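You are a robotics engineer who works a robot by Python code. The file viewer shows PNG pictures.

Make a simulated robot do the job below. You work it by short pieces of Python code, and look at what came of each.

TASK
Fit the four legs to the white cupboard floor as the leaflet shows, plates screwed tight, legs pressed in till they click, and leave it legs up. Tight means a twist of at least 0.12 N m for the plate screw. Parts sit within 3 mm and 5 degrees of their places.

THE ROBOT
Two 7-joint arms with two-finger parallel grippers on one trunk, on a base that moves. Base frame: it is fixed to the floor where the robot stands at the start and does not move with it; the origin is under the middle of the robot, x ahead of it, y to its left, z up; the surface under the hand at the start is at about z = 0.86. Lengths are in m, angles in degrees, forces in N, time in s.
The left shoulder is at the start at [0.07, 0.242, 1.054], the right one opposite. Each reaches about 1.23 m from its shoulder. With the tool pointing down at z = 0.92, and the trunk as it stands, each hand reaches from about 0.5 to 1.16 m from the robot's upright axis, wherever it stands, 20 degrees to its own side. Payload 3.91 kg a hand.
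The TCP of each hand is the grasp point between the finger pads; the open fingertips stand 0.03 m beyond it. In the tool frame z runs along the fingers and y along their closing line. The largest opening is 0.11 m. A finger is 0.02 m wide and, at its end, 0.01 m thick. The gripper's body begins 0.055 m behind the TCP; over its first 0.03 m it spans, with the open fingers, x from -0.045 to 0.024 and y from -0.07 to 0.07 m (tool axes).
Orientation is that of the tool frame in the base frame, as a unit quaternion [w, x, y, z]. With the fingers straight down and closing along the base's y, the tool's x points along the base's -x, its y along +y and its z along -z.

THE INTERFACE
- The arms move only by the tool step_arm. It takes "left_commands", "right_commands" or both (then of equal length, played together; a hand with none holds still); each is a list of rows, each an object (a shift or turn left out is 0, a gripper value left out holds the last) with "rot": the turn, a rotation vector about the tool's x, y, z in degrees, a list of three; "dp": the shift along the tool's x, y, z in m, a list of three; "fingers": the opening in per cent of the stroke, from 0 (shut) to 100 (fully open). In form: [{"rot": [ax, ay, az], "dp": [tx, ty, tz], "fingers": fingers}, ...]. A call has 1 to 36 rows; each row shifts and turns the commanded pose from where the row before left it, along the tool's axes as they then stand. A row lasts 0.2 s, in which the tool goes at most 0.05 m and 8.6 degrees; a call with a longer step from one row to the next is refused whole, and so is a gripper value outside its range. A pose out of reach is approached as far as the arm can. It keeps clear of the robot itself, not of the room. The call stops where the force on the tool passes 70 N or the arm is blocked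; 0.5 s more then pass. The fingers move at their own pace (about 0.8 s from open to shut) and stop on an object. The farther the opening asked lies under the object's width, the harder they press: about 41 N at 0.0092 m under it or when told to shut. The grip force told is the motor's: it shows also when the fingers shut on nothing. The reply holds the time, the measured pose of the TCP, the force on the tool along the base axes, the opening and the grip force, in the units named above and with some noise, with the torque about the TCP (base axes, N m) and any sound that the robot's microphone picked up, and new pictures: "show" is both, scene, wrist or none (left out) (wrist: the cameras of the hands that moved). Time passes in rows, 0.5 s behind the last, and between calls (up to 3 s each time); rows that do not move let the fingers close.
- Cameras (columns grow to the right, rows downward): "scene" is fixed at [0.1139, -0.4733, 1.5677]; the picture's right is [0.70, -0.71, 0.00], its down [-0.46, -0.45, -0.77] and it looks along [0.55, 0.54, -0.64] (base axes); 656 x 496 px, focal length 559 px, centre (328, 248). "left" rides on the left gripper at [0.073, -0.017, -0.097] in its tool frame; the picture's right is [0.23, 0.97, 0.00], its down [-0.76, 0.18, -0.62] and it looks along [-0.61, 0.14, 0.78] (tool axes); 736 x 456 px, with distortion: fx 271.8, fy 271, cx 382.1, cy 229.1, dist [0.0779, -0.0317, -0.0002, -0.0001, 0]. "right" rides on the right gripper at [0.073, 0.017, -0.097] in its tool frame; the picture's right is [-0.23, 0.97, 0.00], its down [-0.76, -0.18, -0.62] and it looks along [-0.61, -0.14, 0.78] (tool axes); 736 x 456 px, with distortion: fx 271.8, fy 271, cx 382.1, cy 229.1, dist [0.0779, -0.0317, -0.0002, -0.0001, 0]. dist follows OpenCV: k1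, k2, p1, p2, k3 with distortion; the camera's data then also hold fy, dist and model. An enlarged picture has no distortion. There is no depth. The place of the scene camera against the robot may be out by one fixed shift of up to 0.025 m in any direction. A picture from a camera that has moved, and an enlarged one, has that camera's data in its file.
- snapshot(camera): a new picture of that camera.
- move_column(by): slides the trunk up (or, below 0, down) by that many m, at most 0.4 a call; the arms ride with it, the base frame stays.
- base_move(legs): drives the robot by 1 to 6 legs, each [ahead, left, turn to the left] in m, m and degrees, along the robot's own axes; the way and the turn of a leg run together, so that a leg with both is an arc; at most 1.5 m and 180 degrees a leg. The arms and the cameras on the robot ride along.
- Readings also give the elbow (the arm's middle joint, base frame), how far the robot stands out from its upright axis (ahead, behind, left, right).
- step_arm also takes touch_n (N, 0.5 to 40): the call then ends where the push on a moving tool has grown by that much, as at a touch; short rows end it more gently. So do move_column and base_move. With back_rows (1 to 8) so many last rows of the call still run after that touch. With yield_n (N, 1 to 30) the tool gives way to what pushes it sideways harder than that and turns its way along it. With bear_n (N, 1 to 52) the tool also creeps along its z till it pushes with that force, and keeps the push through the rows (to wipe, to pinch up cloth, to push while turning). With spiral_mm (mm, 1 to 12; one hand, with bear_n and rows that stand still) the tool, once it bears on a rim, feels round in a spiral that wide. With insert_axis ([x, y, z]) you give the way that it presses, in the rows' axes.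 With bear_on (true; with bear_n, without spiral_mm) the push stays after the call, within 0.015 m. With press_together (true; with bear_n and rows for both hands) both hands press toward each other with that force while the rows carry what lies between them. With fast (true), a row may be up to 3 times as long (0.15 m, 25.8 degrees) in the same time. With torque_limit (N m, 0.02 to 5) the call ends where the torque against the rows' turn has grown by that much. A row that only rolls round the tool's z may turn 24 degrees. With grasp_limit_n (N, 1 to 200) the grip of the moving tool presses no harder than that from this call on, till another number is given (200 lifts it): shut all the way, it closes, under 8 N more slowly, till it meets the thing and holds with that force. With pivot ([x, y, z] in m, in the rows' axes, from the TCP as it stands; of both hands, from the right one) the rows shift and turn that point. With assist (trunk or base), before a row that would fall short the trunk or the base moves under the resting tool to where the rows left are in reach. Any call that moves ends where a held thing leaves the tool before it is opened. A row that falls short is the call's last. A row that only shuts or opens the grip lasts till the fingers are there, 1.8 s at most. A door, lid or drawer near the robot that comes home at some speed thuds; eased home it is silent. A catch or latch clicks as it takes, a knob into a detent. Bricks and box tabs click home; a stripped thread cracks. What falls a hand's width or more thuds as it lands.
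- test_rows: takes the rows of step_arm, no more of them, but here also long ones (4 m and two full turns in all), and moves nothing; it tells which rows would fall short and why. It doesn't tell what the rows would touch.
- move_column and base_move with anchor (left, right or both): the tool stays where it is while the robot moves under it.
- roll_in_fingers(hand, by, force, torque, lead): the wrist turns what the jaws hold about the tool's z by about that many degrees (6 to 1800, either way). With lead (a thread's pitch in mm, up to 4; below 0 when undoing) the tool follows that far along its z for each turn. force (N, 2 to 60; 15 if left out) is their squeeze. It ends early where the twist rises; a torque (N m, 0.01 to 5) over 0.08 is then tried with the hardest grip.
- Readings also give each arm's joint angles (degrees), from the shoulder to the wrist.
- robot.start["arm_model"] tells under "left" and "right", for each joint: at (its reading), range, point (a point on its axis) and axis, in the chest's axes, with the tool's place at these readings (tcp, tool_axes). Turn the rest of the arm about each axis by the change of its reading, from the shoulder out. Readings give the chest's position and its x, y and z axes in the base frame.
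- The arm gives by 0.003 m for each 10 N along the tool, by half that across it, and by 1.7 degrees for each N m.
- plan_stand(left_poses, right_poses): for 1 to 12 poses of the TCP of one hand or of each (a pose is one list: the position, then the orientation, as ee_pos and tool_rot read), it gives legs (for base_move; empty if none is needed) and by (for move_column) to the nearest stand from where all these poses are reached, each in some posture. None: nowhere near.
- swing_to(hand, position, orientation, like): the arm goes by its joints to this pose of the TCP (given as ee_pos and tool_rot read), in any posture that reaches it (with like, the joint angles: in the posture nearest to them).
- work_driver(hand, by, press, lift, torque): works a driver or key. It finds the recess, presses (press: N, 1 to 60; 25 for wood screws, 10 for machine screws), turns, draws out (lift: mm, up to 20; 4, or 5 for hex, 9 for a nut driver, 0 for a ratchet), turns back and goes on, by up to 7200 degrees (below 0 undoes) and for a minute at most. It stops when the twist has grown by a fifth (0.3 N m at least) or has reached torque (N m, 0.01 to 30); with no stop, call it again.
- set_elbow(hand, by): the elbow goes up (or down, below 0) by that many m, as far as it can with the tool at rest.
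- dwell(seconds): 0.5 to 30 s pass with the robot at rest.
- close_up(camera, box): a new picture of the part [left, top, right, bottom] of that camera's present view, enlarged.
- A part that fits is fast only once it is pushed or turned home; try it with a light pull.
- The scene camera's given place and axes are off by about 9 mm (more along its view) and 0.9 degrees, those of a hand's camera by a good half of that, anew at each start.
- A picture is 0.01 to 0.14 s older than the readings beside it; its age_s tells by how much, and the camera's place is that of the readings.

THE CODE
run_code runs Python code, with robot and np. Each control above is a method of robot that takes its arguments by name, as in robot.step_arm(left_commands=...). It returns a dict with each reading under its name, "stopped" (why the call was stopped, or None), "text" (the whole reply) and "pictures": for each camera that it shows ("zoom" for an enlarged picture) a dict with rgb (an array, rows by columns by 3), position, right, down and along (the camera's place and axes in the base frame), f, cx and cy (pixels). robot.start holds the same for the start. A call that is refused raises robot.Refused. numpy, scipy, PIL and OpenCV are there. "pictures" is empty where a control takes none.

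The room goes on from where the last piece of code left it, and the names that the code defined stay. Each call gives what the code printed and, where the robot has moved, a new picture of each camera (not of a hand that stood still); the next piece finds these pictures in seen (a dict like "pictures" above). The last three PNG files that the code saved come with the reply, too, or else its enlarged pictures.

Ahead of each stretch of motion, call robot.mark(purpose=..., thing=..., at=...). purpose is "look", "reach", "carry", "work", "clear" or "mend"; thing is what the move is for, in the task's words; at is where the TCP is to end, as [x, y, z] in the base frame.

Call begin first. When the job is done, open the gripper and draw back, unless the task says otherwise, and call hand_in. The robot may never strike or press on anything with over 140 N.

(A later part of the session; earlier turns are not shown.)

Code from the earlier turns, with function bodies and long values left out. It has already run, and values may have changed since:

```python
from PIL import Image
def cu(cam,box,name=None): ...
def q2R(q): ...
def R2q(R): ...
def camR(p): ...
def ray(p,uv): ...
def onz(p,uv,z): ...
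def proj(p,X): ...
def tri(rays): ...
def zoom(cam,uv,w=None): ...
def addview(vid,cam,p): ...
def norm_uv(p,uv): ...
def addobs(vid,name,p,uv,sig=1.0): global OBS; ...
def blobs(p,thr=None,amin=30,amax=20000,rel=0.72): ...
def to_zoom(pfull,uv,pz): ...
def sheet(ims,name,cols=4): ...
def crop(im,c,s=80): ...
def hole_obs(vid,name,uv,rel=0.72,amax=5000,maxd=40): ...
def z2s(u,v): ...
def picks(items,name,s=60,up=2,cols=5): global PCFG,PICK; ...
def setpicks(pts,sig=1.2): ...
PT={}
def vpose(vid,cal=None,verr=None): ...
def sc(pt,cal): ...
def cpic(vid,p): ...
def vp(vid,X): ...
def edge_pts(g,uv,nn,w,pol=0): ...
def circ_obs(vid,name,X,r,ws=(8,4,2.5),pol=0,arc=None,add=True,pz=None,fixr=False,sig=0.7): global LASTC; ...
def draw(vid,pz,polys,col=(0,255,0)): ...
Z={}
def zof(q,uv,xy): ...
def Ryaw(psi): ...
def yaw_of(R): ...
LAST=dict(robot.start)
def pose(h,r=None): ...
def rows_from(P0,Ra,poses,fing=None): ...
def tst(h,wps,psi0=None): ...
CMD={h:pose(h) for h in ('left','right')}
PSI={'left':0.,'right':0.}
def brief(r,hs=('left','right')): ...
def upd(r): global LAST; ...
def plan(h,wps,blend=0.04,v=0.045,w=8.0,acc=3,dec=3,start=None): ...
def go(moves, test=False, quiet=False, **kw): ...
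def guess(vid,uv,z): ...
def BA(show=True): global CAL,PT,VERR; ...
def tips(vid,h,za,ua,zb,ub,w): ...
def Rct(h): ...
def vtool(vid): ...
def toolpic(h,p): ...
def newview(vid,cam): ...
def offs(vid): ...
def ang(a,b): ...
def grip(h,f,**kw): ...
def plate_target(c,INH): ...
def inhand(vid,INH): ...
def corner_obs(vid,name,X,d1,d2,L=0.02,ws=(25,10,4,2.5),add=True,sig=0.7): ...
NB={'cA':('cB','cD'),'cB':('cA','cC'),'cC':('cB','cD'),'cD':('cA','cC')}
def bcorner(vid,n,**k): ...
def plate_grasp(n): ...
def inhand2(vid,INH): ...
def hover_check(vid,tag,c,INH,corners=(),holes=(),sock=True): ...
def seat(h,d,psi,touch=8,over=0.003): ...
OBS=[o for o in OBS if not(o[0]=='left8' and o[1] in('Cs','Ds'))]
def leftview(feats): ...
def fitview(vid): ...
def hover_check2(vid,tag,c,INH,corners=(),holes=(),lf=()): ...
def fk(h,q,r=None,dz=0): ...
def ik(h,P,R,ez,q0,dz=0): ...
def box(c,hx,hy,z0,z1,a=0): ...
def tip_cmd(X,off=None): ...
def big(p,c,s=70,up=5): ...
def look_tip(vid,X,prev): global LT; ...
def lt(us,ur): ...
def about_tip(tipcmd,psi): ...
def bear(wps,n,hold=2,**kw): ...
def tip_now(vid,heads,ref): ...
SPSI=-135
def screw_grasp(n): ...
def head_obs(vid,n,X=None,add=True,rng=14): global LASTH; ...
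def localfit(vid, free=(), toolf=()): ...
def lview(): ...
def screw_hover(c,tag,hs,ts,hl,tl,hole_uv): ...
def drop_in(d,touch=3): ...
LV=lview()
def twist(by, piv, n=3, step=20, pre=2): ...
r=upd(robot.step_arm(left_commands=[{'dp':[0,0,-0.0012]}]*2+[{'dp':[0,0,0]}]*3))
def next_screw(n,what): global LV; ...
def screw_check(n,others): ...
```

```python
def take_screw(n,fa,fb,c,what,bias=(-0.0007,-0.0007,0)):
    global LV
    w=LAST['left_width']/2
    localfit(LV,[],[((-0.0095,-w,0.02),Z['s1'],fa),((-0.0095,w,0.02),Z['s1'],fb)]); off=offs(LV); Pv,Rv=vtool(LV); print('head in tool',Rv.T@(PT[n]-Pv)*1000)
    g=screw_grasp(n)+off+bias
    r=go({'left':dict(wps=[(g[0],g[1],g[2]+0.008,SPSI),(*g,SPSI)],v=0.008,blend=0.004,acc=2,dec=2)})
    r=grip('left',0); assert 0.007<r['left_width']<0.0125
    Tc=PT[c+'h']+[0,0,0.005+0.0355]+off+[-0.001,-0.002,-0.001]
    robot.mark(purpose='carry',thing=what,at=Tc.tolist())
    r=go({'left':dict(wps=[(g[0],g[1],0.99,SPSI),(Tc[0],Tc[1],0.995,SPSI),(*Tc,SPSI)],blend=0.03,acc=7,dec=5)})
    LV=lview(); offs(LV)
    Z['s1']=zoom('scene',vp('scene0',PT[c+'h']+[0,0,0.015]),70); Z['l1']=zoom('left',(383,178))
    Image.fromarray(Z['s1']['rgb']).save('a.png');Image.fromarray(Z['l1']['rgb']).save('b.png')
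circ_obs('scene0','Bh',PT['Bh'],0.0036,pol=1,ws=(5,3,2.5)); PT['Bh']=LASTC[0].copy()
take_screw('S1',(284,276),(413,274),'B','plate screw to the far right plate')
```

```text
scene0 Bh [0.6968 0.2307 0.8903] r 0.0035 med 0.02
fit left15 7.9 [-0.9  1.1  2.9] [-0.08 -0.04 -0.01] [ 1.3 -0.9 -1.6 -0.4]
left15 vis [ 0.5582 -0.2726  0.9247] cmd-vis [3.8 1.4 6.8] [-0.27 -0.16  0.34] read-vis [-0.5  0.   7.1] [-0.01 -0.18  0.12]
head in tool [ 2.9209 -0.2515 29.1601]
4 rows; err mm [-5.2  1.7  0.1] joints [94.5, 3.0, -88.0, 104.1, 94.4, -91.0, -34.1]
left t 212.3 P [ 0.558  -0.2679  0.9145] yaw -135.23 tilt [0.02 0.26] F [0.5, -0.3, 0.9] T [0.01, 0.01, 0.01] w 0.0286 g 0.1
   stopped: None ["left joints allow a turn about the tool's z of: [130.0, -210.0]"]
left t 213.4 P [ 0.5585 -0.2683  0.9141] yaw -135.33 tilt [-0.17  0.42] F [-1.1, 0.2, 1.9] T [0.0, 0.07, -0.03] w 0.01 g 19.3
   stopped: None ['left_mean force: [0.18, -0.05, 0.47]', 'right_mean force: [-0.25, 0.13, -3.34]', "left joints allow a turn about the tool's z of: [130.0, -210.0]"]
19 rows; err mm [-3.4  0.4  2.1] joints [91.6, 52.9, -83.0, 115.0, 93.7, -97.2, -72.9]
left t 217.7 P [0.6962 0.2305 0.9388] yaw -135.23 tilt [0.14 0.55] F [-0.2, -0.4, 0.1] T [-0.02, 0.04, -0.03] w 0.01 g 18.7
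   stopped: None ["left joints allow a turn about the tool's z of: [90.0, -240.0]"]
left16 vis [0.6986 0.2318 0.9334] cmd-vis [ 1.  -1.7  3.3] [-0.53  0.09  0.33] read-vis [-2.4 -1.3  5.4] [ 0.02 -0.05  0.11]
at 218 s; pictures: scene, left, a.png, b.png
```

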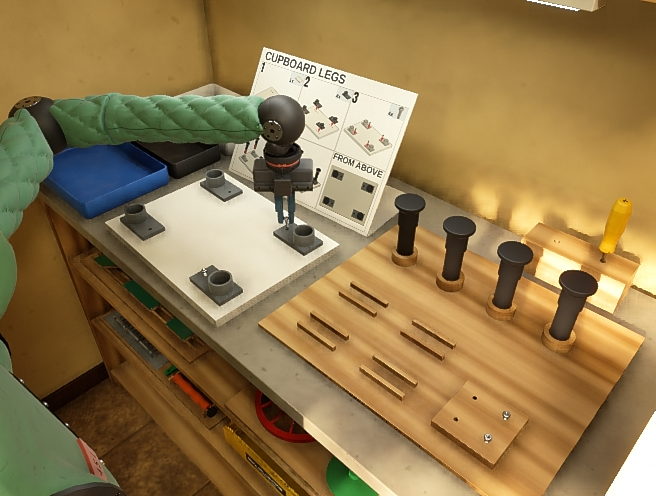

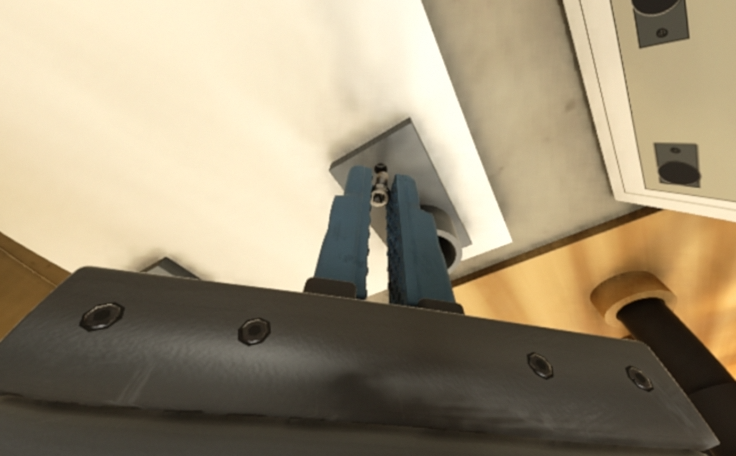

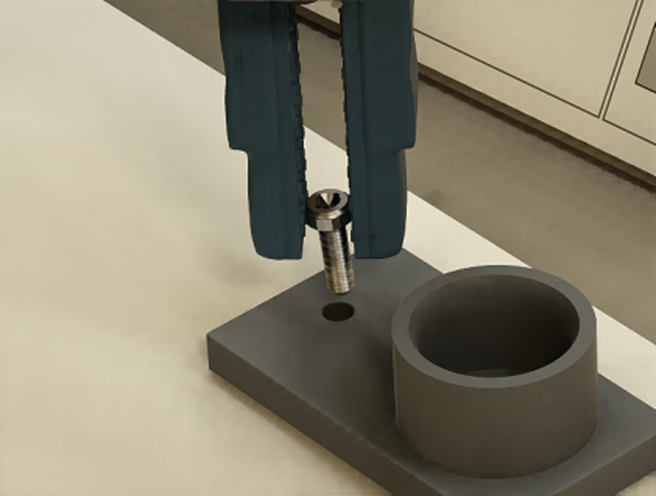

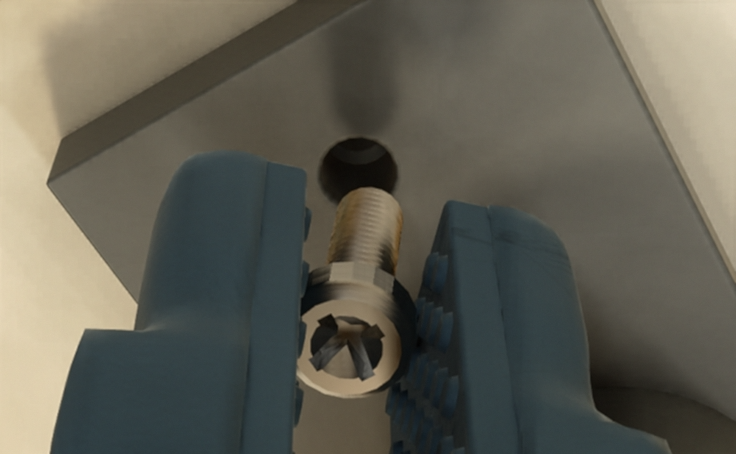

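```python
screw_hover('B','U2',(328.5,200),(340,285.5),(347,347),(370.5,216),(358,174))
```

```text
left16 Bh [0.6983 0.2309 0.8903] r 0.0037 med 0.22
fit left16 2.2 [-1.   0.7  0.2] [-0.04 -0.07 -0.02] []
left16 vis [0.6972 0.2318 0.9338] cmd-vis [ 2.4 -1.7  2.9] [-0.53  0.01  0.36] read-vis [-1.  -1.3  5. ] [ 0.02 -0.13  0.13]
head-hole [-0.8107  0.0572 29.9997] tip-hole [ 0.5887 -1.1119  7.1468] pilot-hole [ -0.1538   0.6584 -10.    ]
in tool [-1.6833 -0.0442 13.4012] [-1.6613  1.9178 36.2426]
at 218 s; pictures: a.png
```

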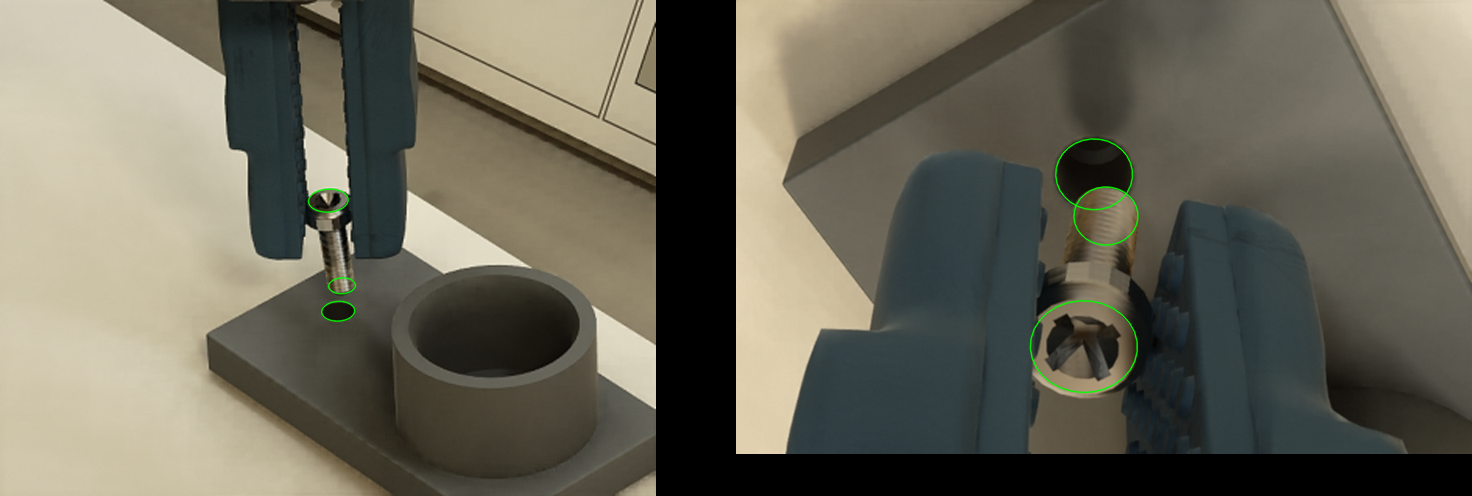

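```python
def put_screw(c,tag,by=100):
    z0=pose('left')[0][2]; cm=CMD['left'][0]; hole=PT[c+'h']; pil=0.3*hole+0.7*PT[c+'2']
    d1=hole-PT[tag+'t']; d2=pil-PT[tag+'h']; dz=d1[2]
    wp=[(cm[0]+d1[0],cm[1]+d1[1],cm[2]-0.002,SPSI),(cm[0]+d1[0],cm[1]+d1[1],cm[2]+dz-0.003,SPSI),(cm[0]+d2[0],cm[1]+d2[1],cm[2]+dz-0.008,SPSI),(cm[0]+d2[0],cm[1]+d2[1],cm[2]+dz-0.014,SPSI)]
    r=go({'left':dict(wps=wp,v=0.002,blend=0.001,acc=1,dec=1)},touch_n=3)
    went=pose('left')[0][2]-z0; print('went down',went*1000,'of',dz*1000-10)
    if r['stopped']: CMD['left']=(np.r_[wp[-1][:2],pose('left')[0][2]],Ryaw(SPSI))
    if went>dz-0.0078: print('NOT DOWN'); return False
    Pv,Rv=vtool(LV); piv=(Rv.T@(PT[tag+'h']-Pv))*[0.7,0,0]
    robot.mark(purpose='work',thing='plate screw, started by hand',at=CMD['left'][0].tolist())
    r=twist(by,piv)
    r=upd(robot.step_arm(left_commands=[{'dp':[0,0,-0.0011]}]*2+[{'dp':[0,0,0]}]*3)); brief(r,['left'])
    return r['left_mean force'][2]<-2
def shots(c):
    Z['s1']=zoom('scene',vp('scene0',PT[c+'h']+[0,0,0.015]),70); Z['l1']=zoom('left',(383,178))
    Image.fromarray(Z['s1']['rgb']).save('a.png');Image.fromarray(Z['l1']['rgb']).save('b.png')
ok=put_screw('B','U2',88); print(ok); shots('B')
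```

```text
11 rows; err mm [-3.8  0.   5.8] joints [91.4, 53.1, -84.6, 115.2, 92.8, -95.7, -73.1]
left t 220.1 P [0.6965 0.2305 0.9213] yaw -135.23 tilt [0.04 0.51] F [-1.7, 0.4, 1.2] T [0.03, 0.07, -0.01] w 0.0101 g 19.3
   stopped: stopped in row 10 (left hand): the force on the tool changed by as much as was asked; the commanded pose now lies on the row's line, as far along as the tool got ["left joints allow a turn about the tool's z of: [90.0, -240.0]", "stopped in row 10 (left hand): the force on the tool changed by as much as was asked; the commanded pose now lies on the row's line, as far along as the tool got"]
went down -17.49999999999996 of -17.14677510037798
left t 222.2 P [0.6966 0.23   0.9208] yaw 136.93 tilt [-0.11  0.66] F [-2.1, 4.4, 0.4] T [0.08, 0.04, 0.05] w 0.0101 g 19.6
   stopped: None ["left joints allow a turn about the tool's z of: [10.0, -330.0]"]
left t 223.3 P [0.6972 0.2292 0.9212] yaw 136.82 tilt [0.17 0.43] F [0.7, 3.5, -4.4] T [0.1, -0.03, 0.0] w 0.0101 g 19.2
   stopped: None ['left_mean force: [-0.51, 3.38, -3.22]', 'right_mean force: [-0.2, 0.12, -2.98]', "left joints allow a turn about the tool's z of: [10.0, -330.0]"]
True
at 223 s; pictures: scene, left, a.png, b.png
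```

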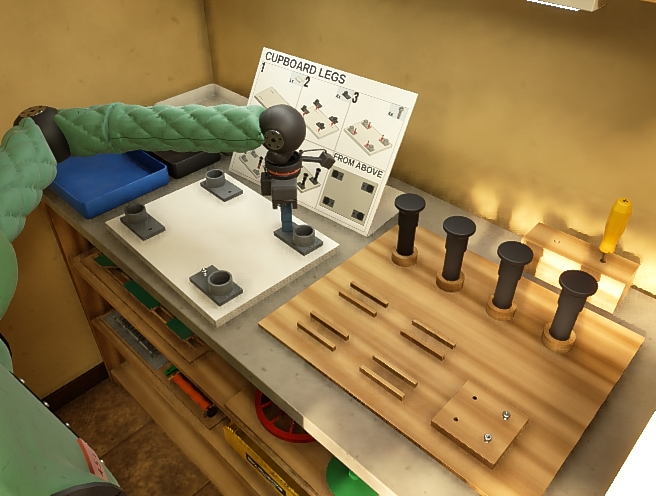

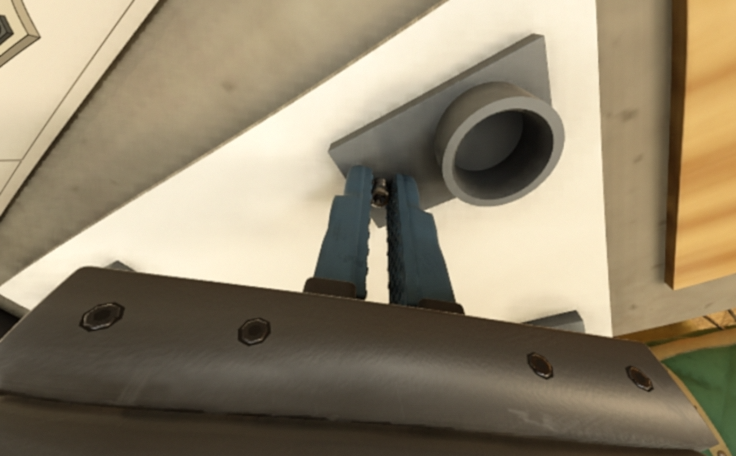

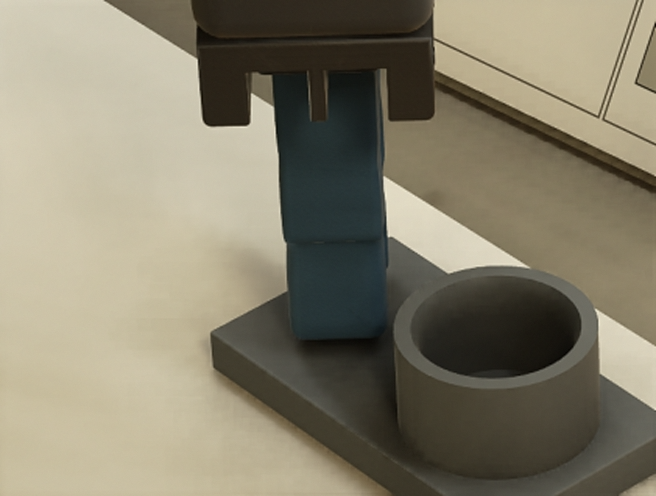

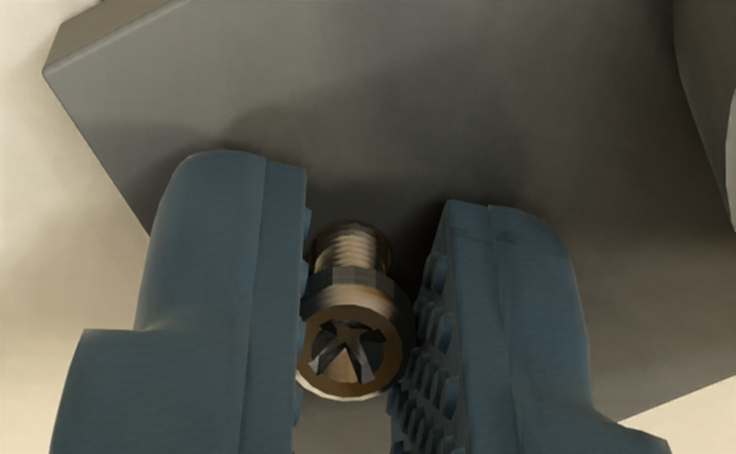

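```python
next_screw('S4','third plate screw')
off=screw_check('S4',[])
Image.fromarray(zoom('scene',vp('scene0',PT['Bh']+[0,0,0.01]),70)['rgb']).save('c.png')
for n in('cA','cB'): bcorner('scene0',n,add=False,ws=(8,4,2.5))
```

```text
left t 224.3 P [0.6973 0.2294 0.921 ] yaw 136.82 tilt [0.17 0.43] F [-0.2, -0.5, 0.9] T [0.01, 0.02, 0.02] w 0.0237 g 0.1
   stopped: None ['left_mean force: [-0.01, -0.22, 0.04]', 'right_mean force: [-0.29, 0.05, -3.24]', "left joints allow a turn about the tool's z of: [10.0, -330.0]"]
18 rows; err mm [-3.2 -0.7 -0.8] joints [95.3, -2.3, -87.4, 92.5, 94.7, -92.3, -39.9]
left t 229.1 P [ 0.6093 -0.3213  0.9308] yaw -134.97 tilt [0.12 0.3 ] F [-0.2, -0.2, 0.5] T [0.0, -0.03, 0.01] w 0.0289 g 0.0
   stopped: None ["left joints allow a turn about the tool's z of: [130.0, -230.0]"]
fit left17 0.7 [-1.   0.4  0.1] [-0.02 -0.05 -0.01]
left17 vis [ 0.6103 -0.3209  0.9257] cmd-vis [2.2 0.3 5.9] [-0.4   0.07  0.11] read-vis [-1.  -0.4  5.1] [-0.1  -0.06  0.13]
head in tool [ 0.9125 -0.6863 30.0749]
scene0 cA [0.4433 0.1369 0.8805] [ 0.1 -0.6  0. ]
scene0 cB [0.7432 0.1269 0.8805] [-0.  -0.8  0. ]
at 229 s; pictures: scene, left, a.png, b.png, c.png
```

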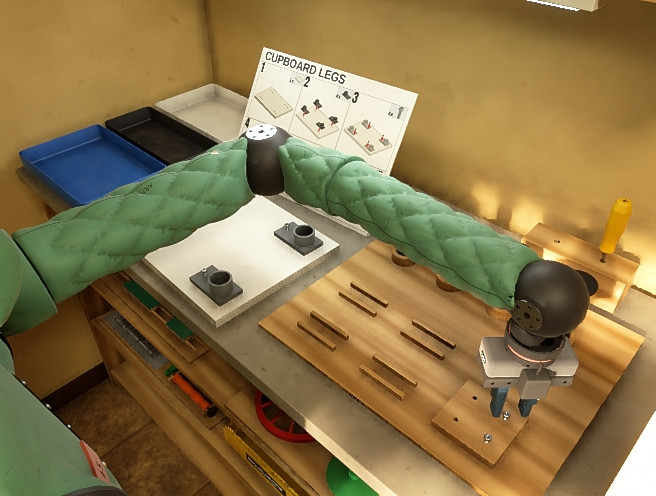

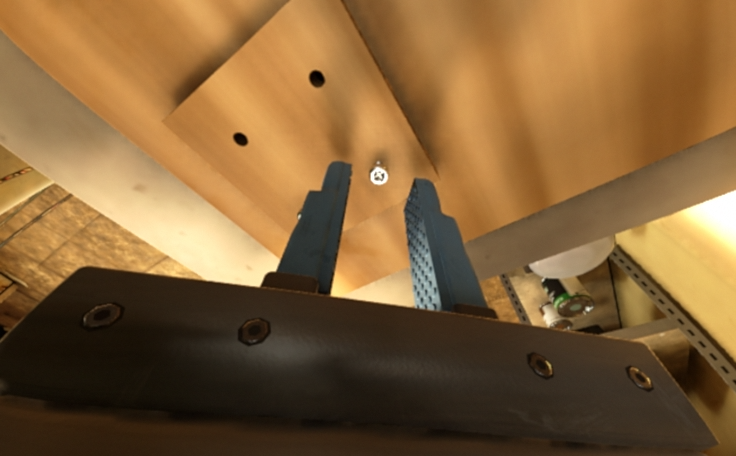

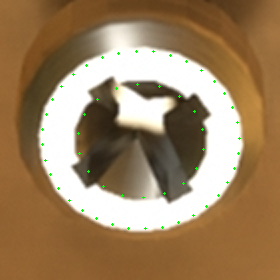

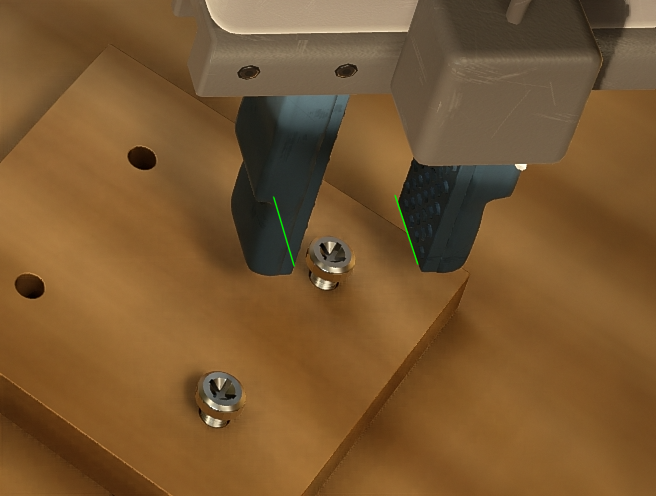

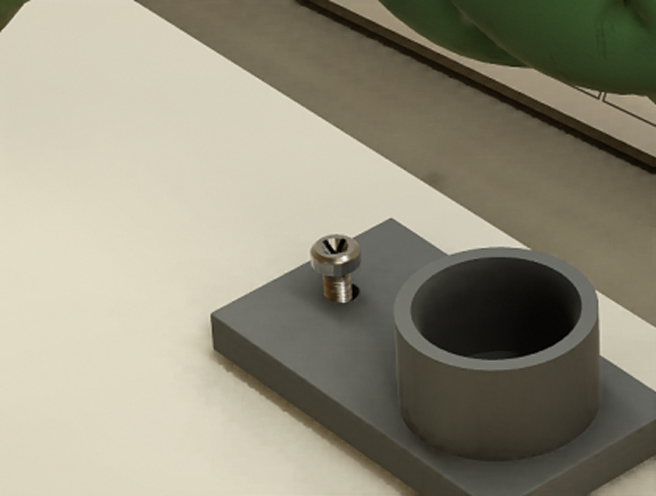

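```python
def rebase(corners):
    A=[];B=[]
    for n in corners:
        bcorner('scene0',n,ws=(8,4,2.5)); o=[o for o in OBS if o[0]=='scene0' and o[1]==n][0]; P,R=vpose('scene0'); d=R@np.r_[o[2],1]; B.append((P+d*(PT[n][2]-P[2])/d[2])[:2]); A.append(PT[n][:2])
    A=np.array(A);B=np.array(B);a=A-A.mean(0);b=B-B.mean(0); th=np.arctan2((a[:,0]*b[:,1]-a[:,1]*b[:,0]).sum(),(a*b).sum()); Rr=np.array([[np.cos(th),-np.sin(th)],[np.sin(th),np.cos(th)]])
    print('board moved',(B.mean(0)-A.mean(0))*1000,np.degrees(th))
    for n in list(PT):
        if (n[0] in 'ABCD' and len(n)==2) or n in NB: PT[n]=np.r_[Rr@(PT[n][:2]-A.mean(0))+B.mean(0),PT[n][2]]
BOARD0={n:PT[n].copy() for n in NB}
rebase(['cA','cB'])
def take_screw(n,fa,fb,c,what,psi2,bias=(-0.001,-0.001,0)):
    global LV,SPSI
    w=LAST['left_width']/2
    localfit(LV,[],[((-0.0095,-w,0.02),Z['s1'],fa),((-0.0095,w,0.02),Z['s1'],fb)]); off=offs(LV); Pv,Rv=vtool(LV); print('head in tool',Rv.T@(PT[n]-Pv)*1000)
    g=screw_grasp(n)+off+bias
    r=go({'left':dict(wps=[(g[0],g[1],g[2]+0.008,SPSI),(*g,SPSI)],v=0.008,blend=0.004,acc=2,dec=2)})
    r=grip('left',0); assert 0.007<r['left_width']<0.0125
    Tc=PT[c+'h']+[0,0,0.005+0.0355]+off+[-0.001,-0.002,-0.002]
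    robot.mark(purpose='carry',thing=what,at=Tc.tolist())
    r=go({'left':dict(wps=[(g[0],g[1],0.99,SPSI),(Tc[0],Tc[1],0.995,psi2),(*Tc,psi2)],blend=0.03,acc=7,dec=5)}); SPSI=psi2
    LV=lview(); offs(LV)
    circ_obs('scene0',c+'h',PT[c+'h'],0.0036,pol=1,ws=(4,3,2.5),add=False); print((LASTC[0]-PT[c+'h'])*1000)
    shots(c)
take_screw('S4',(291,275),(421,272),'C','plate screw to the far left plate',-110)
```

```text
scene0 cA [0.4433 0.1369 0.8805] [ 0.1 -0.6  0. ]
scene0 cB [0.7432 0.1269 0.8805] [-0.  -0.8  0. ]
board moved [ 0.0149 -0.7102] -0.028482075862082082
fit left17 5.5 [-1.   0.1  2. ] [-0.02 -0.05  0.  ] [ 1.5 -0.8 -1.7 -0.2]
left17 vis [ 0.6098 -0.3217  0.9239] cmd-vis [2.7 1.1 7.7] [-0.4   0.08  0.11] read-vis [-0.5  0.4  6.9] [-0.1  -0.04  0.14]
head in tool [ 1.8152 -0.8827 28.3254]
4 rows; err mm [-4. -1. -2.] joints [94.7, -2.0, -88.6, 93.1, 94.0, -91.1, -39.8]
left t 230.6 P [ 0.6082 -0.3205  0.9133] yaw -134.97 tilt [0.12 0.3 ] F [0.4, 0.2, -0.6] T [0.01, -0.01, -0.01] w 0.0289 g 0.0
   stopped: None ["left joints allow a turn about the tool's z of: [130.0, -210.0]"]
left t 231.9 P [ 0.6094 -0.32    0.9148] yaw -134.97 tilt [0.27 0.24] F [0.3, 0.1, 2.4] T [-0.03, -0.04, -0.01] w 0.01 g 20.1
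   stopped: None ['left_mean force: [0.11, -0.18, 0.56]', 'right_mean force: [0.02, -0.17, -3.18]', "left joints allow a turn about the tool's z of: [130.0, -210.0]"]
25 rows; err mm [-3.1 -1.3  5.1] joints [93.5, 68.3, -85.1, 110.4, 93.6, -96.8, -67.8]
left t 237.9 P [0.7018 0.4242 0.9415] yaw -110.36 tilt [0.19 0.13] F [-0.3, 0.2, 1.0] T [0.0, -0.02, 0.0] w 0.01 g 20.8
   stopped: None ["left joints allow a turn about the tool's z of: [100.0, -240.0]"]
left18 vis [0.7039 0.4253 0.936 ] cmd-vis [1.1 0.3 0.4] [-0.22  0.12  0.35] read-vis [-2.1 -1.1  5.5] [-0.09 -0.07 -0.01]
scene0 Ch [0.7034 0.4264 0.8902] r 0.0035 med 0.2
[ 0.1285 -0.0745  0.    ]
at 238 s; pictures: scene, left, a.png, b.png
```

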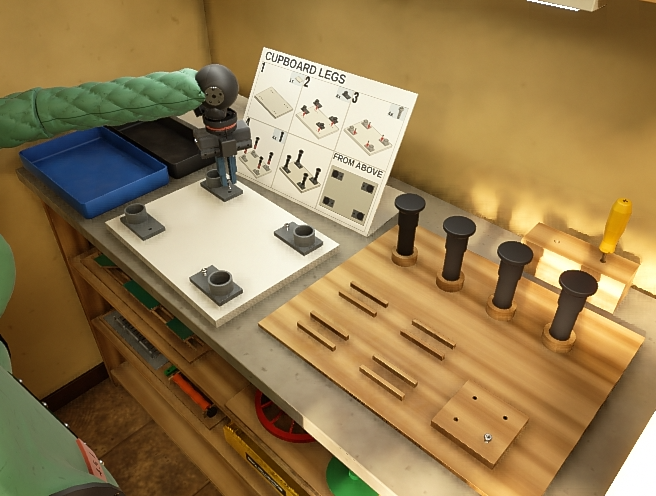

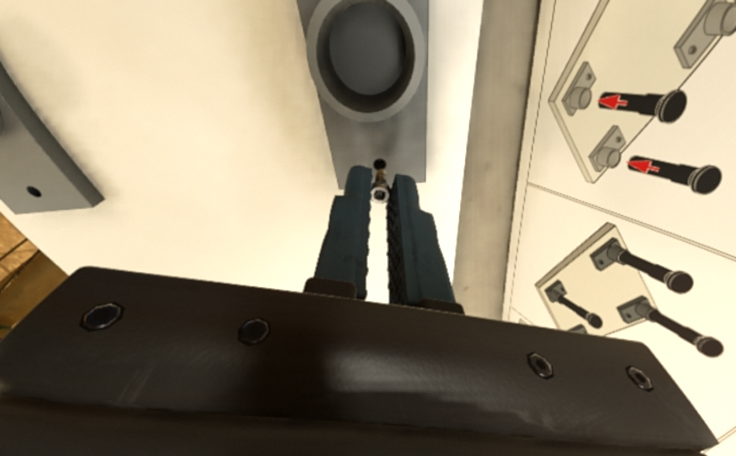

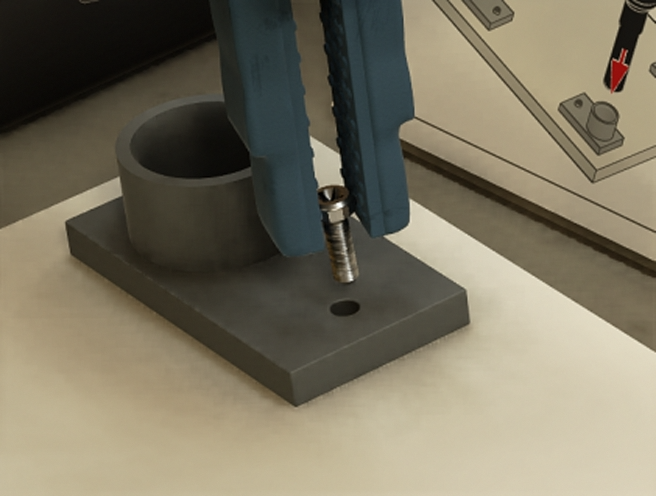

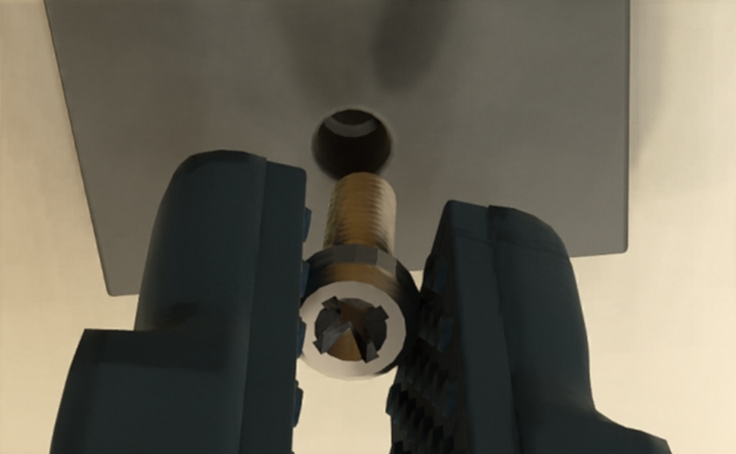

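```python
circ_obs(LV,'Cs',PT['Cs'],0.018,pol=1,ws=(15,8,4,2.5))
screw_hover('C','U3',(331,194),(345.5,276.5),(351,329),(363.5,202),(352,144))
```

```text
left18 Cs [0.7057 0.4779 0.9144] r 0.0179 med 0.0
left18 Ch [0.7038 0.4257 0.8902] r 0.0037 med 0.23
fit left18 1.0 [-0.5 -0.5 -0.1] [ 0.05 -0.03 -0.04] []
left18 vis [0.7033 0.4258 0.9357] cmd-vis [ 1.6 -0.3  0.7] [-0.28  0.08  0.34] read-vis [-1.5 -1.6  5.8] [-0.14 -0.11 -0.03]
head-hole [-0.012  -0.6267 31.8793] tip-hole [ 0.9382 -1.3126  8.9921] pilot-hole [ 0.0611  0.1251 -9.7768]
in tool [-0.1207 -0.065  13.5975] [-0.5478  1.0729 36.4824]
at 238 s; pictures: a.png
```

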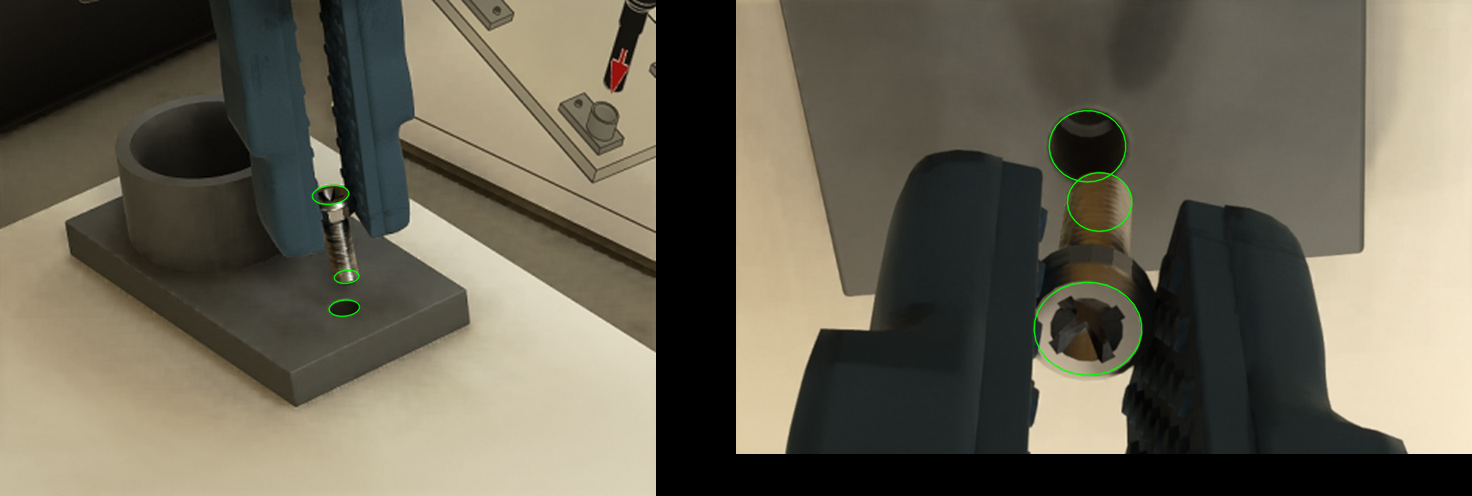

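```python
ok=put_screw('C','U3',95); print(ok); shots('C')
```

```text
12 rows; err mm [-2.5 -1.   8.7] joints [92.0, 68.6, -85.3, 110.7, 92.5, -95.5, -68.0]
left t 240.6 P [0.7025 0.4253 0.9221] yaw -110.36 tilt [0.19 0.13] F [-1.9, 0.2, 1.0] T [0.0, -0.01, 0.01] w 0.01 g 20.0
   stopped: stopped in row 11 (left hand): the force on the tool changed by as much as was asked; the commanded pose now lies on the row's line, as far along as the tool got ["left joints allow a turn about the tool's z of: [100.0, -240.0]", "stopped in row 11 (left hand): the force on the tool changed by as much as was asked; the commanded pose now lies on the row's line, as far along as the tool got"]
went down -19.399999999999974 of -18.99211542696343
left t 242.7 P [0.703  0.4255 0.9218] yaw 154.93 tilt [0.1  0.45] F [-4.0, 2.0, 1.1] T [0.08, 0.06, 0.02] w 0.01 g 20.6
   stopped: None ["left joints allow a turn about the tool's z of: [0.0, -330.0]"]
left t 243.7 P [0.703  0.4255 0.9217] yaw 154.93 tilt [0.19 0.31] F [2.1, 2.0, -2.2] T [0.06, 0.0, -0.02] w 0.0099 g 19.7
   stopped: None ['left_mean force: [1.07, 1.92, -1.75]', 'right_mean force: [0.25, 0.02, -3.51]', "left joints allow a turn about the tool's z of: [0.0, -330.0]"]
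False
at 244 s; pictures: scene, left, a.png, b.png
```

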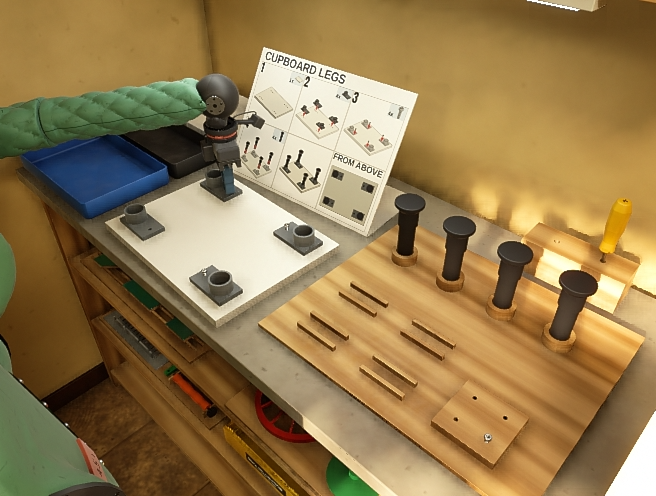

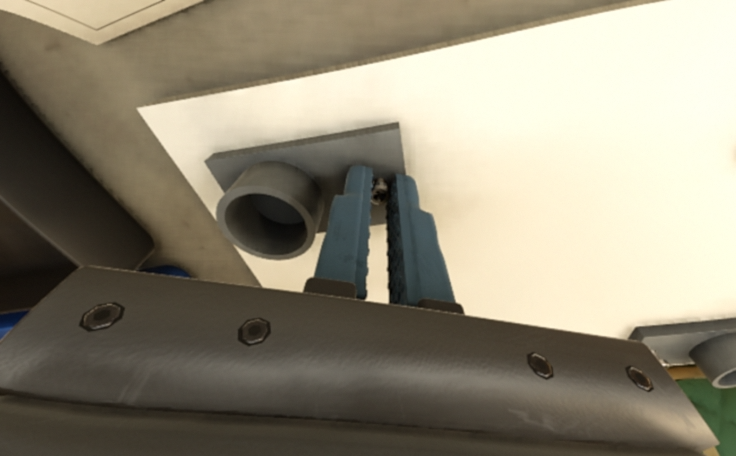

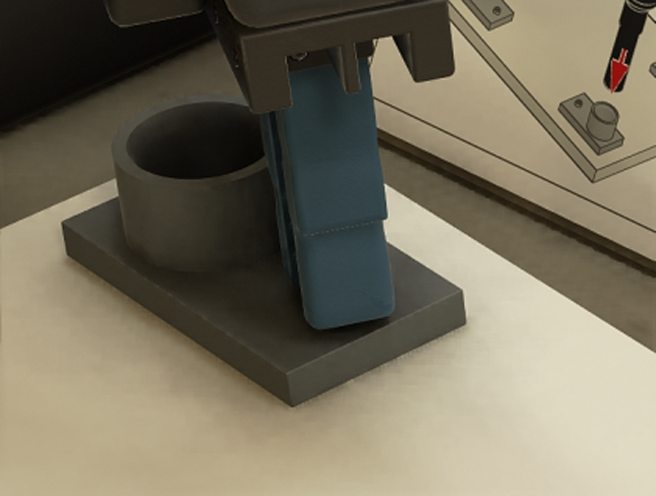

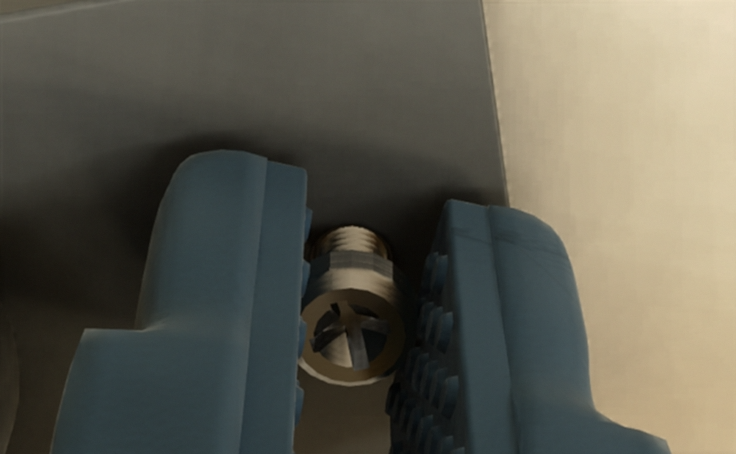

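```python
r=upd(robot.step_arm(left_commands=[{'dp':[0,0,-0.0012]}]+[{'dp':[0,0,0]}]*3)); brief(r,['left'])
if r['left_mean force'][2]<-3:
    SPSI=-135
    next_screw('S3','fourth plate screw')
    off=screw_check('S3',[])
    rebase(['cA','cB'])
```

```text
left t 244.6 P [0.7022 0.4263 0.9223] yaw 154.93 tilt [0.19 0.31] F [-1.8, -0.2, -5.2] T [-0.01, 0.01, 0.0] w 0.0099 g 20.4
   stopped: None ['left_mean force: [-0.92, -0.3, -5.18]', 'right_mean force: [0.05, -0.25, -3.42]', "left joints allow a turn about the tool's z of: [0.0, -330.0]"]
left t 245.8 P [0.7026 0.4262 0.9222] yaw 155.04 tilt [0.19 0.31] F [-0.6, 0.3, 0.1] T [-0.01, -0.03, 0.03] w 0.0238 g 0.0
   stopped: None ['left_mean force: [-0.51, 0.09, -0.36]', 'right_mean force: [-0.41, 0.09, -3.48]', "left joints allow a turn about the tool's z of: [0.0, -330.0]"]
23 rows; err mm [-4.1 -0.2 -4.1] joints [96.1, -2.6, -87.8, 98.0, 95.7, -91.2, -34.6]
left t 251.4 P [ 0.5586 -0.3214  0.9276] yaw -135.33 tilt [0.12 0.3 ] F [0.0, -0.3, 0.3] T [-0.03, 0.0, 0.03] w 0.0288 g 0.0
   stopped: None ["left joints allow a turn about the tool's z of: [130.0, -210.0]"]
fit left19 0.1 [-0.1  0.5  0.1] [-0.03 -0.01 -0.  ]
left19 vis [ 0.5595 -0.3206  0.9227] cmd-vis [ 3.2 -0.5  9. ] [-0.5  -0.06  0.36] read-vis [-0.9 -0.8  4.9] [-0.2  -0.18  0.03]
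head in tool [ 1.0067  0.6913 27.0265]
scene0 cA [0.4431 0.1367 0.8805] [-0.2 -0.2  0. ]
scene0 cB [0.7429 0.1268 0.8805] [-0.3 -0.1  0. ]
board moved [-0.2462 -0.1421] 0.015011764319448251
at 251 s; pictures: scene, left, a.png, b.png
```

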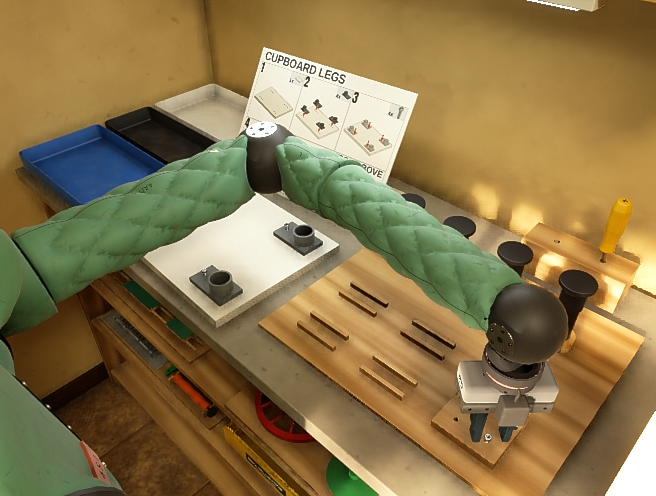

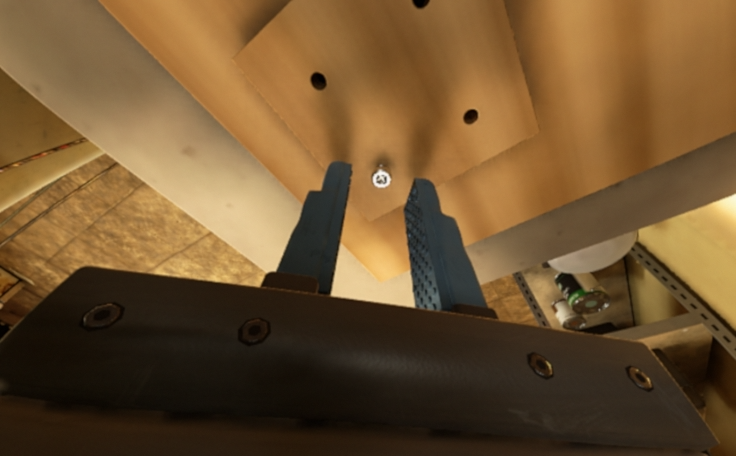

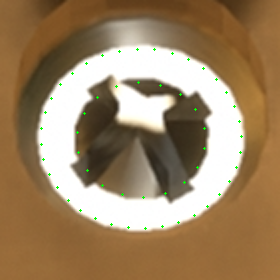

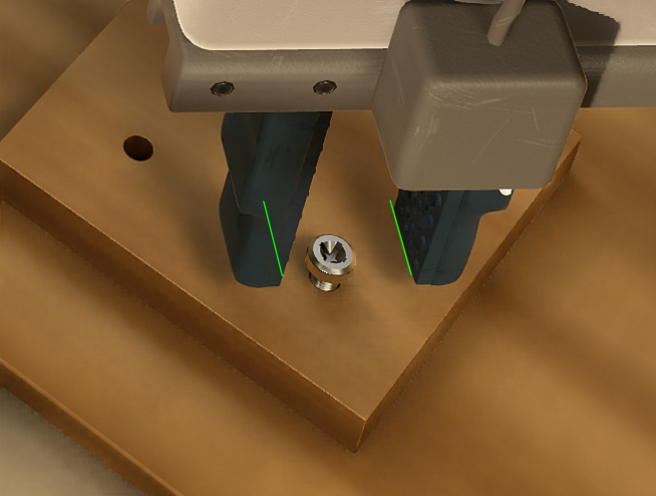

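```python
take_screw('S3',(280,286),(416,284),'D','plate screw to the near left plate',-108)
```

```text
fit left19 6.3 [-0.1  0.1  2.2] [-0.02  0.    0.  ] [ 1.2 -0.7 -2.3 -0.3]
left19 vis [ 0.5589 -0.3215  0.9208] cmd-vis [ 3.7  0.3 10.9] [-0.5  -0.05  0.36] read-vis [-0.3  0.1  6.8] [-0.2  -0.17  0.02]
head in tool [ 2.0087  0.4432 25.1334]
3 rows; err mm [-4.2 -0.4 -2.6] joints [95.3, -2.5, -88.5, 98.2, 94.9, -90.7, -34.5]
left t 252.6 P [ 0.5592 -0.3213  0.9159] yaw -135.33 tilt [0.12 0.3 ] F [0.5, -0.2, -0.7] T [0.02, 0.0, 0.04] w 0.0288 g 0.0
   stopped: None ["left joints allow a turn about the tool's z of: [130.0, -210.0]"]
left t 254.2 P [ 0.5594 -0.3212  0.9158] yaw -135.33 tilt [-0.02  0.36] F [-0.1, 0.0, 0.2] T [0.03, 0.01, 0.0] w 0.0101 g 20.9
   stopped: None ['left_mean force: [-0.16, -0.02, 0.09]', 'right_mean force: [0.16, -0.25, -3.29]', "left joints allow a turn about the tool's z of: [130.0, -210.0]"]
25 rows; err mm [-3.7  0.9  2. ] joints [90.2, 85.9, -79.2, 134.4, 97.3, -98.1, -59.3]
left t 260.3 P [0.5026 0.4326 0.9416] yaw -108.23 tilt [-0.08  0.51] F [1.0, -0.5, 0.6] T [-0.03, 0.0, 0.03] w 0.0101 g 20.8
   stopped: None ["left joints allow a turn about the tool's z of: [110.0, -230.0]"]
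left20 vis [0.5055 0.433  0.9377] cmd-vis [ 0.8 -1.2  1.9] [-0.5  -0.21  0.34] read-vis [-2.9 -0.4  3.9] [ 0.01 -0.12  0.11]
scene0 Dh [0.5031 0.4335 0.8902] r 0.0035 med 0.14
[-0.5057  0.0731  0.    ]
at 260 s; pictures: scene, left, a.png, b.png
```

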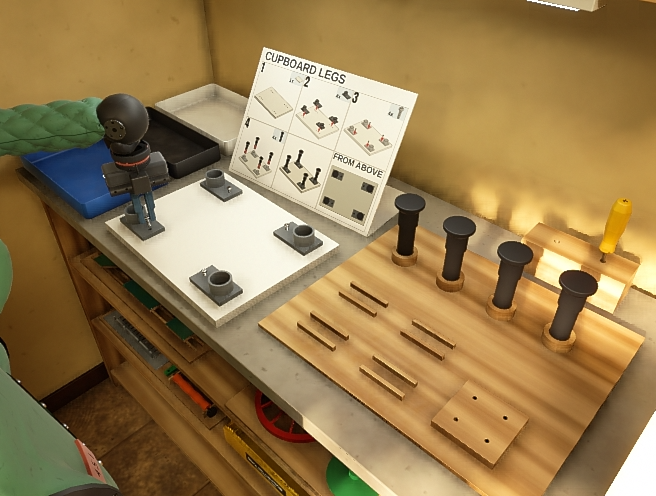

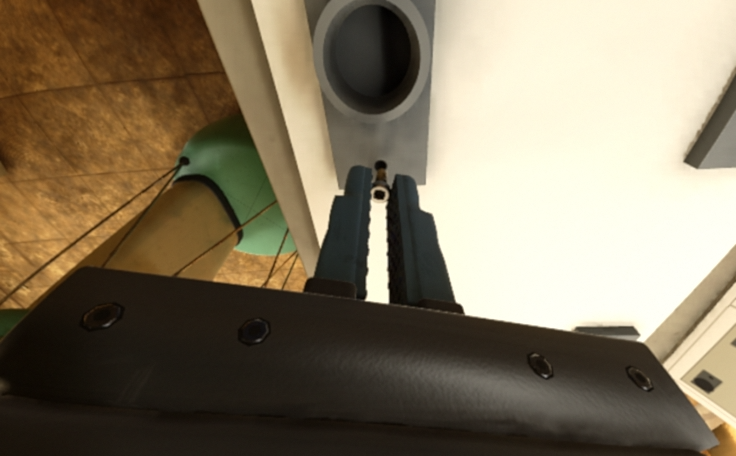

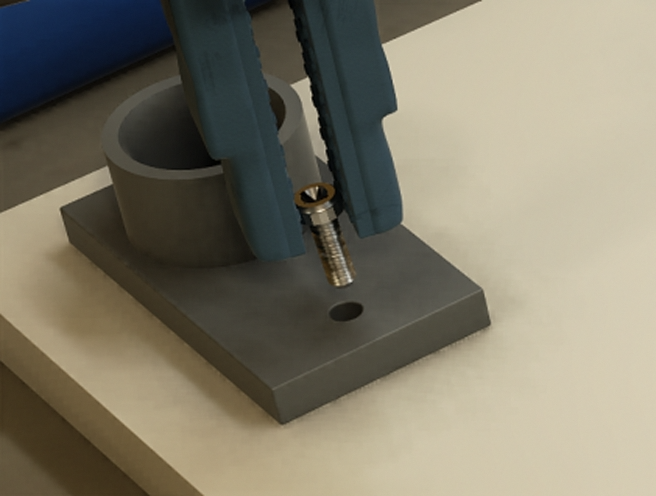

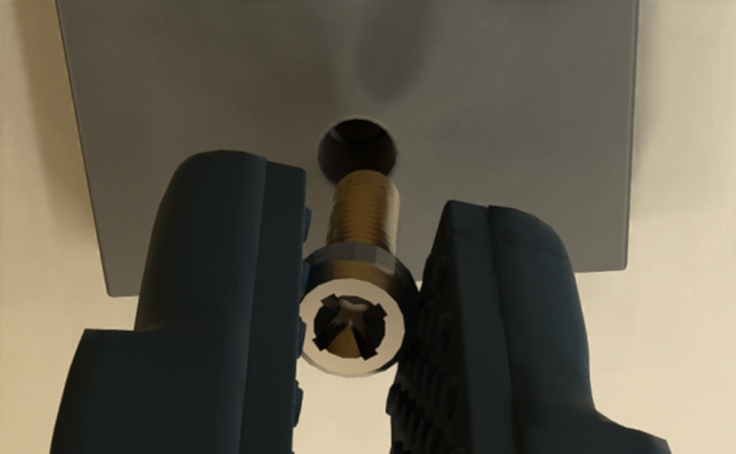

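```python
rebase(['cA','cB','cD'])
circ_obs('scene0','Dh',PT['Dh'],0.0036,pol=1,ws=(4,3,2.5)); print((LASTC[0]-PT['Dh'])*1000); PT['Dh']=LASTC[0].copy()
screw_hover('D','U4',(314.5,192.5),(342.5,280),(350,326),(366.5,199),(357,153))
d=(PT['U4t']-PT['Dh'])*1000
if np.hypot(*d[:2])<3 and 6<d[2]<12:
    ok=put_screw('D','U4',100); print(ok); shots('D')
```

```text
scene0 cA [0.4431 0.1367 0.8805] [ 0.1 -0.   0. ]
scene0 cB [0.743  0.1268 0.8805] [-0. -0.  0.]
scene0 cD [0.4565 0.5369 0.8804] [0.1 0.1 0. ]
board moved [0.0586 0.044 ] -0.010994645851898868
scene0 Dh [0.5031 0.4335 0.8902] r 0.0035 med 0.13
[-0.587   0.0214  0.    ]
left20 Dh [0.5055 0.4318 0.8902] r 0.0037 med 0.14
fit left20 3.8 [-2.2 -1.1 -0.3] [ 0.07 -0.14 -0.03] []
left20 vis [0.5032 0.4343 0.9372] cmd-vis [ 3.2 -2.6  2.4] [-0.58 -0.33  0.4 ] read-vis [-0.6 -1.7  4.4] [-0.07 -0.25  0.17]
head-hole [-0.3036  0.1937 31.7564] tip-hole [ 0.8821 -0.5066  8.2609] pilot-hole [ 0.0103 -0.4176 -9.8287]
in tool [-0.8292 -0.0124 15.2212] [-1.3025  1.5368 38.7011]
12 rows; err mm [-2.  -0.5  5.6] joints [88.6, 86.0, -79.9, 134.6, 95.6, -96.5, -59.4]
left t 263.0 P [0.5046 0.4308 0.923 ] yaw -108.23 tilt [-0.15  0.6 ] F [-1.5, -0.7, 0.5] T [-0.01, 0.01, 0.03] w 0.01 g 21.1
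   stopped: stopped in row 11 (left hand): the force on the tool changed by as much as was asked; the commanded pose now lies on the row's line, as far along as the tool got ["left joints allow a turn about the tool's z of: [110.0, -230.0]", "stopped in row 11 (left hand): the force on the tool changed by as much as was asked; the commanded pose now lies on the row's line, as far along as the tool got"]
went down -18.59999999999995 of -18.260933120391666
left t 265.1 P [0.5034 0.4322 0.9224] yaw 151.87 tilt [0.06 0.69] F [-3.5, 5.6, 2.4] T [0.18, 0.06, 0.01] w 0.0101 g 21.1
   stopped: None ["left joints allow a turn about the tool's z of: [10.0, -330.0]"]
left t 266.2 P [0.5034 0.4322 0.9224] yaw 151.87 tilt [0.17 0.67] F [-1.3, 2.7, -5.1] T [0.08, 0.04, 0.04] w 0.01 g 20.7
   stopped: None ['left_mean force: [-1.01, 2.86, -4.36]', 'right_mean force: [0.11, -0.36, -3.02]', "left joints allow a turn about the tool's z of: [10.0, -330.0]"]
True
at 266 s; pictures: scene, left, a.png, b.png
```

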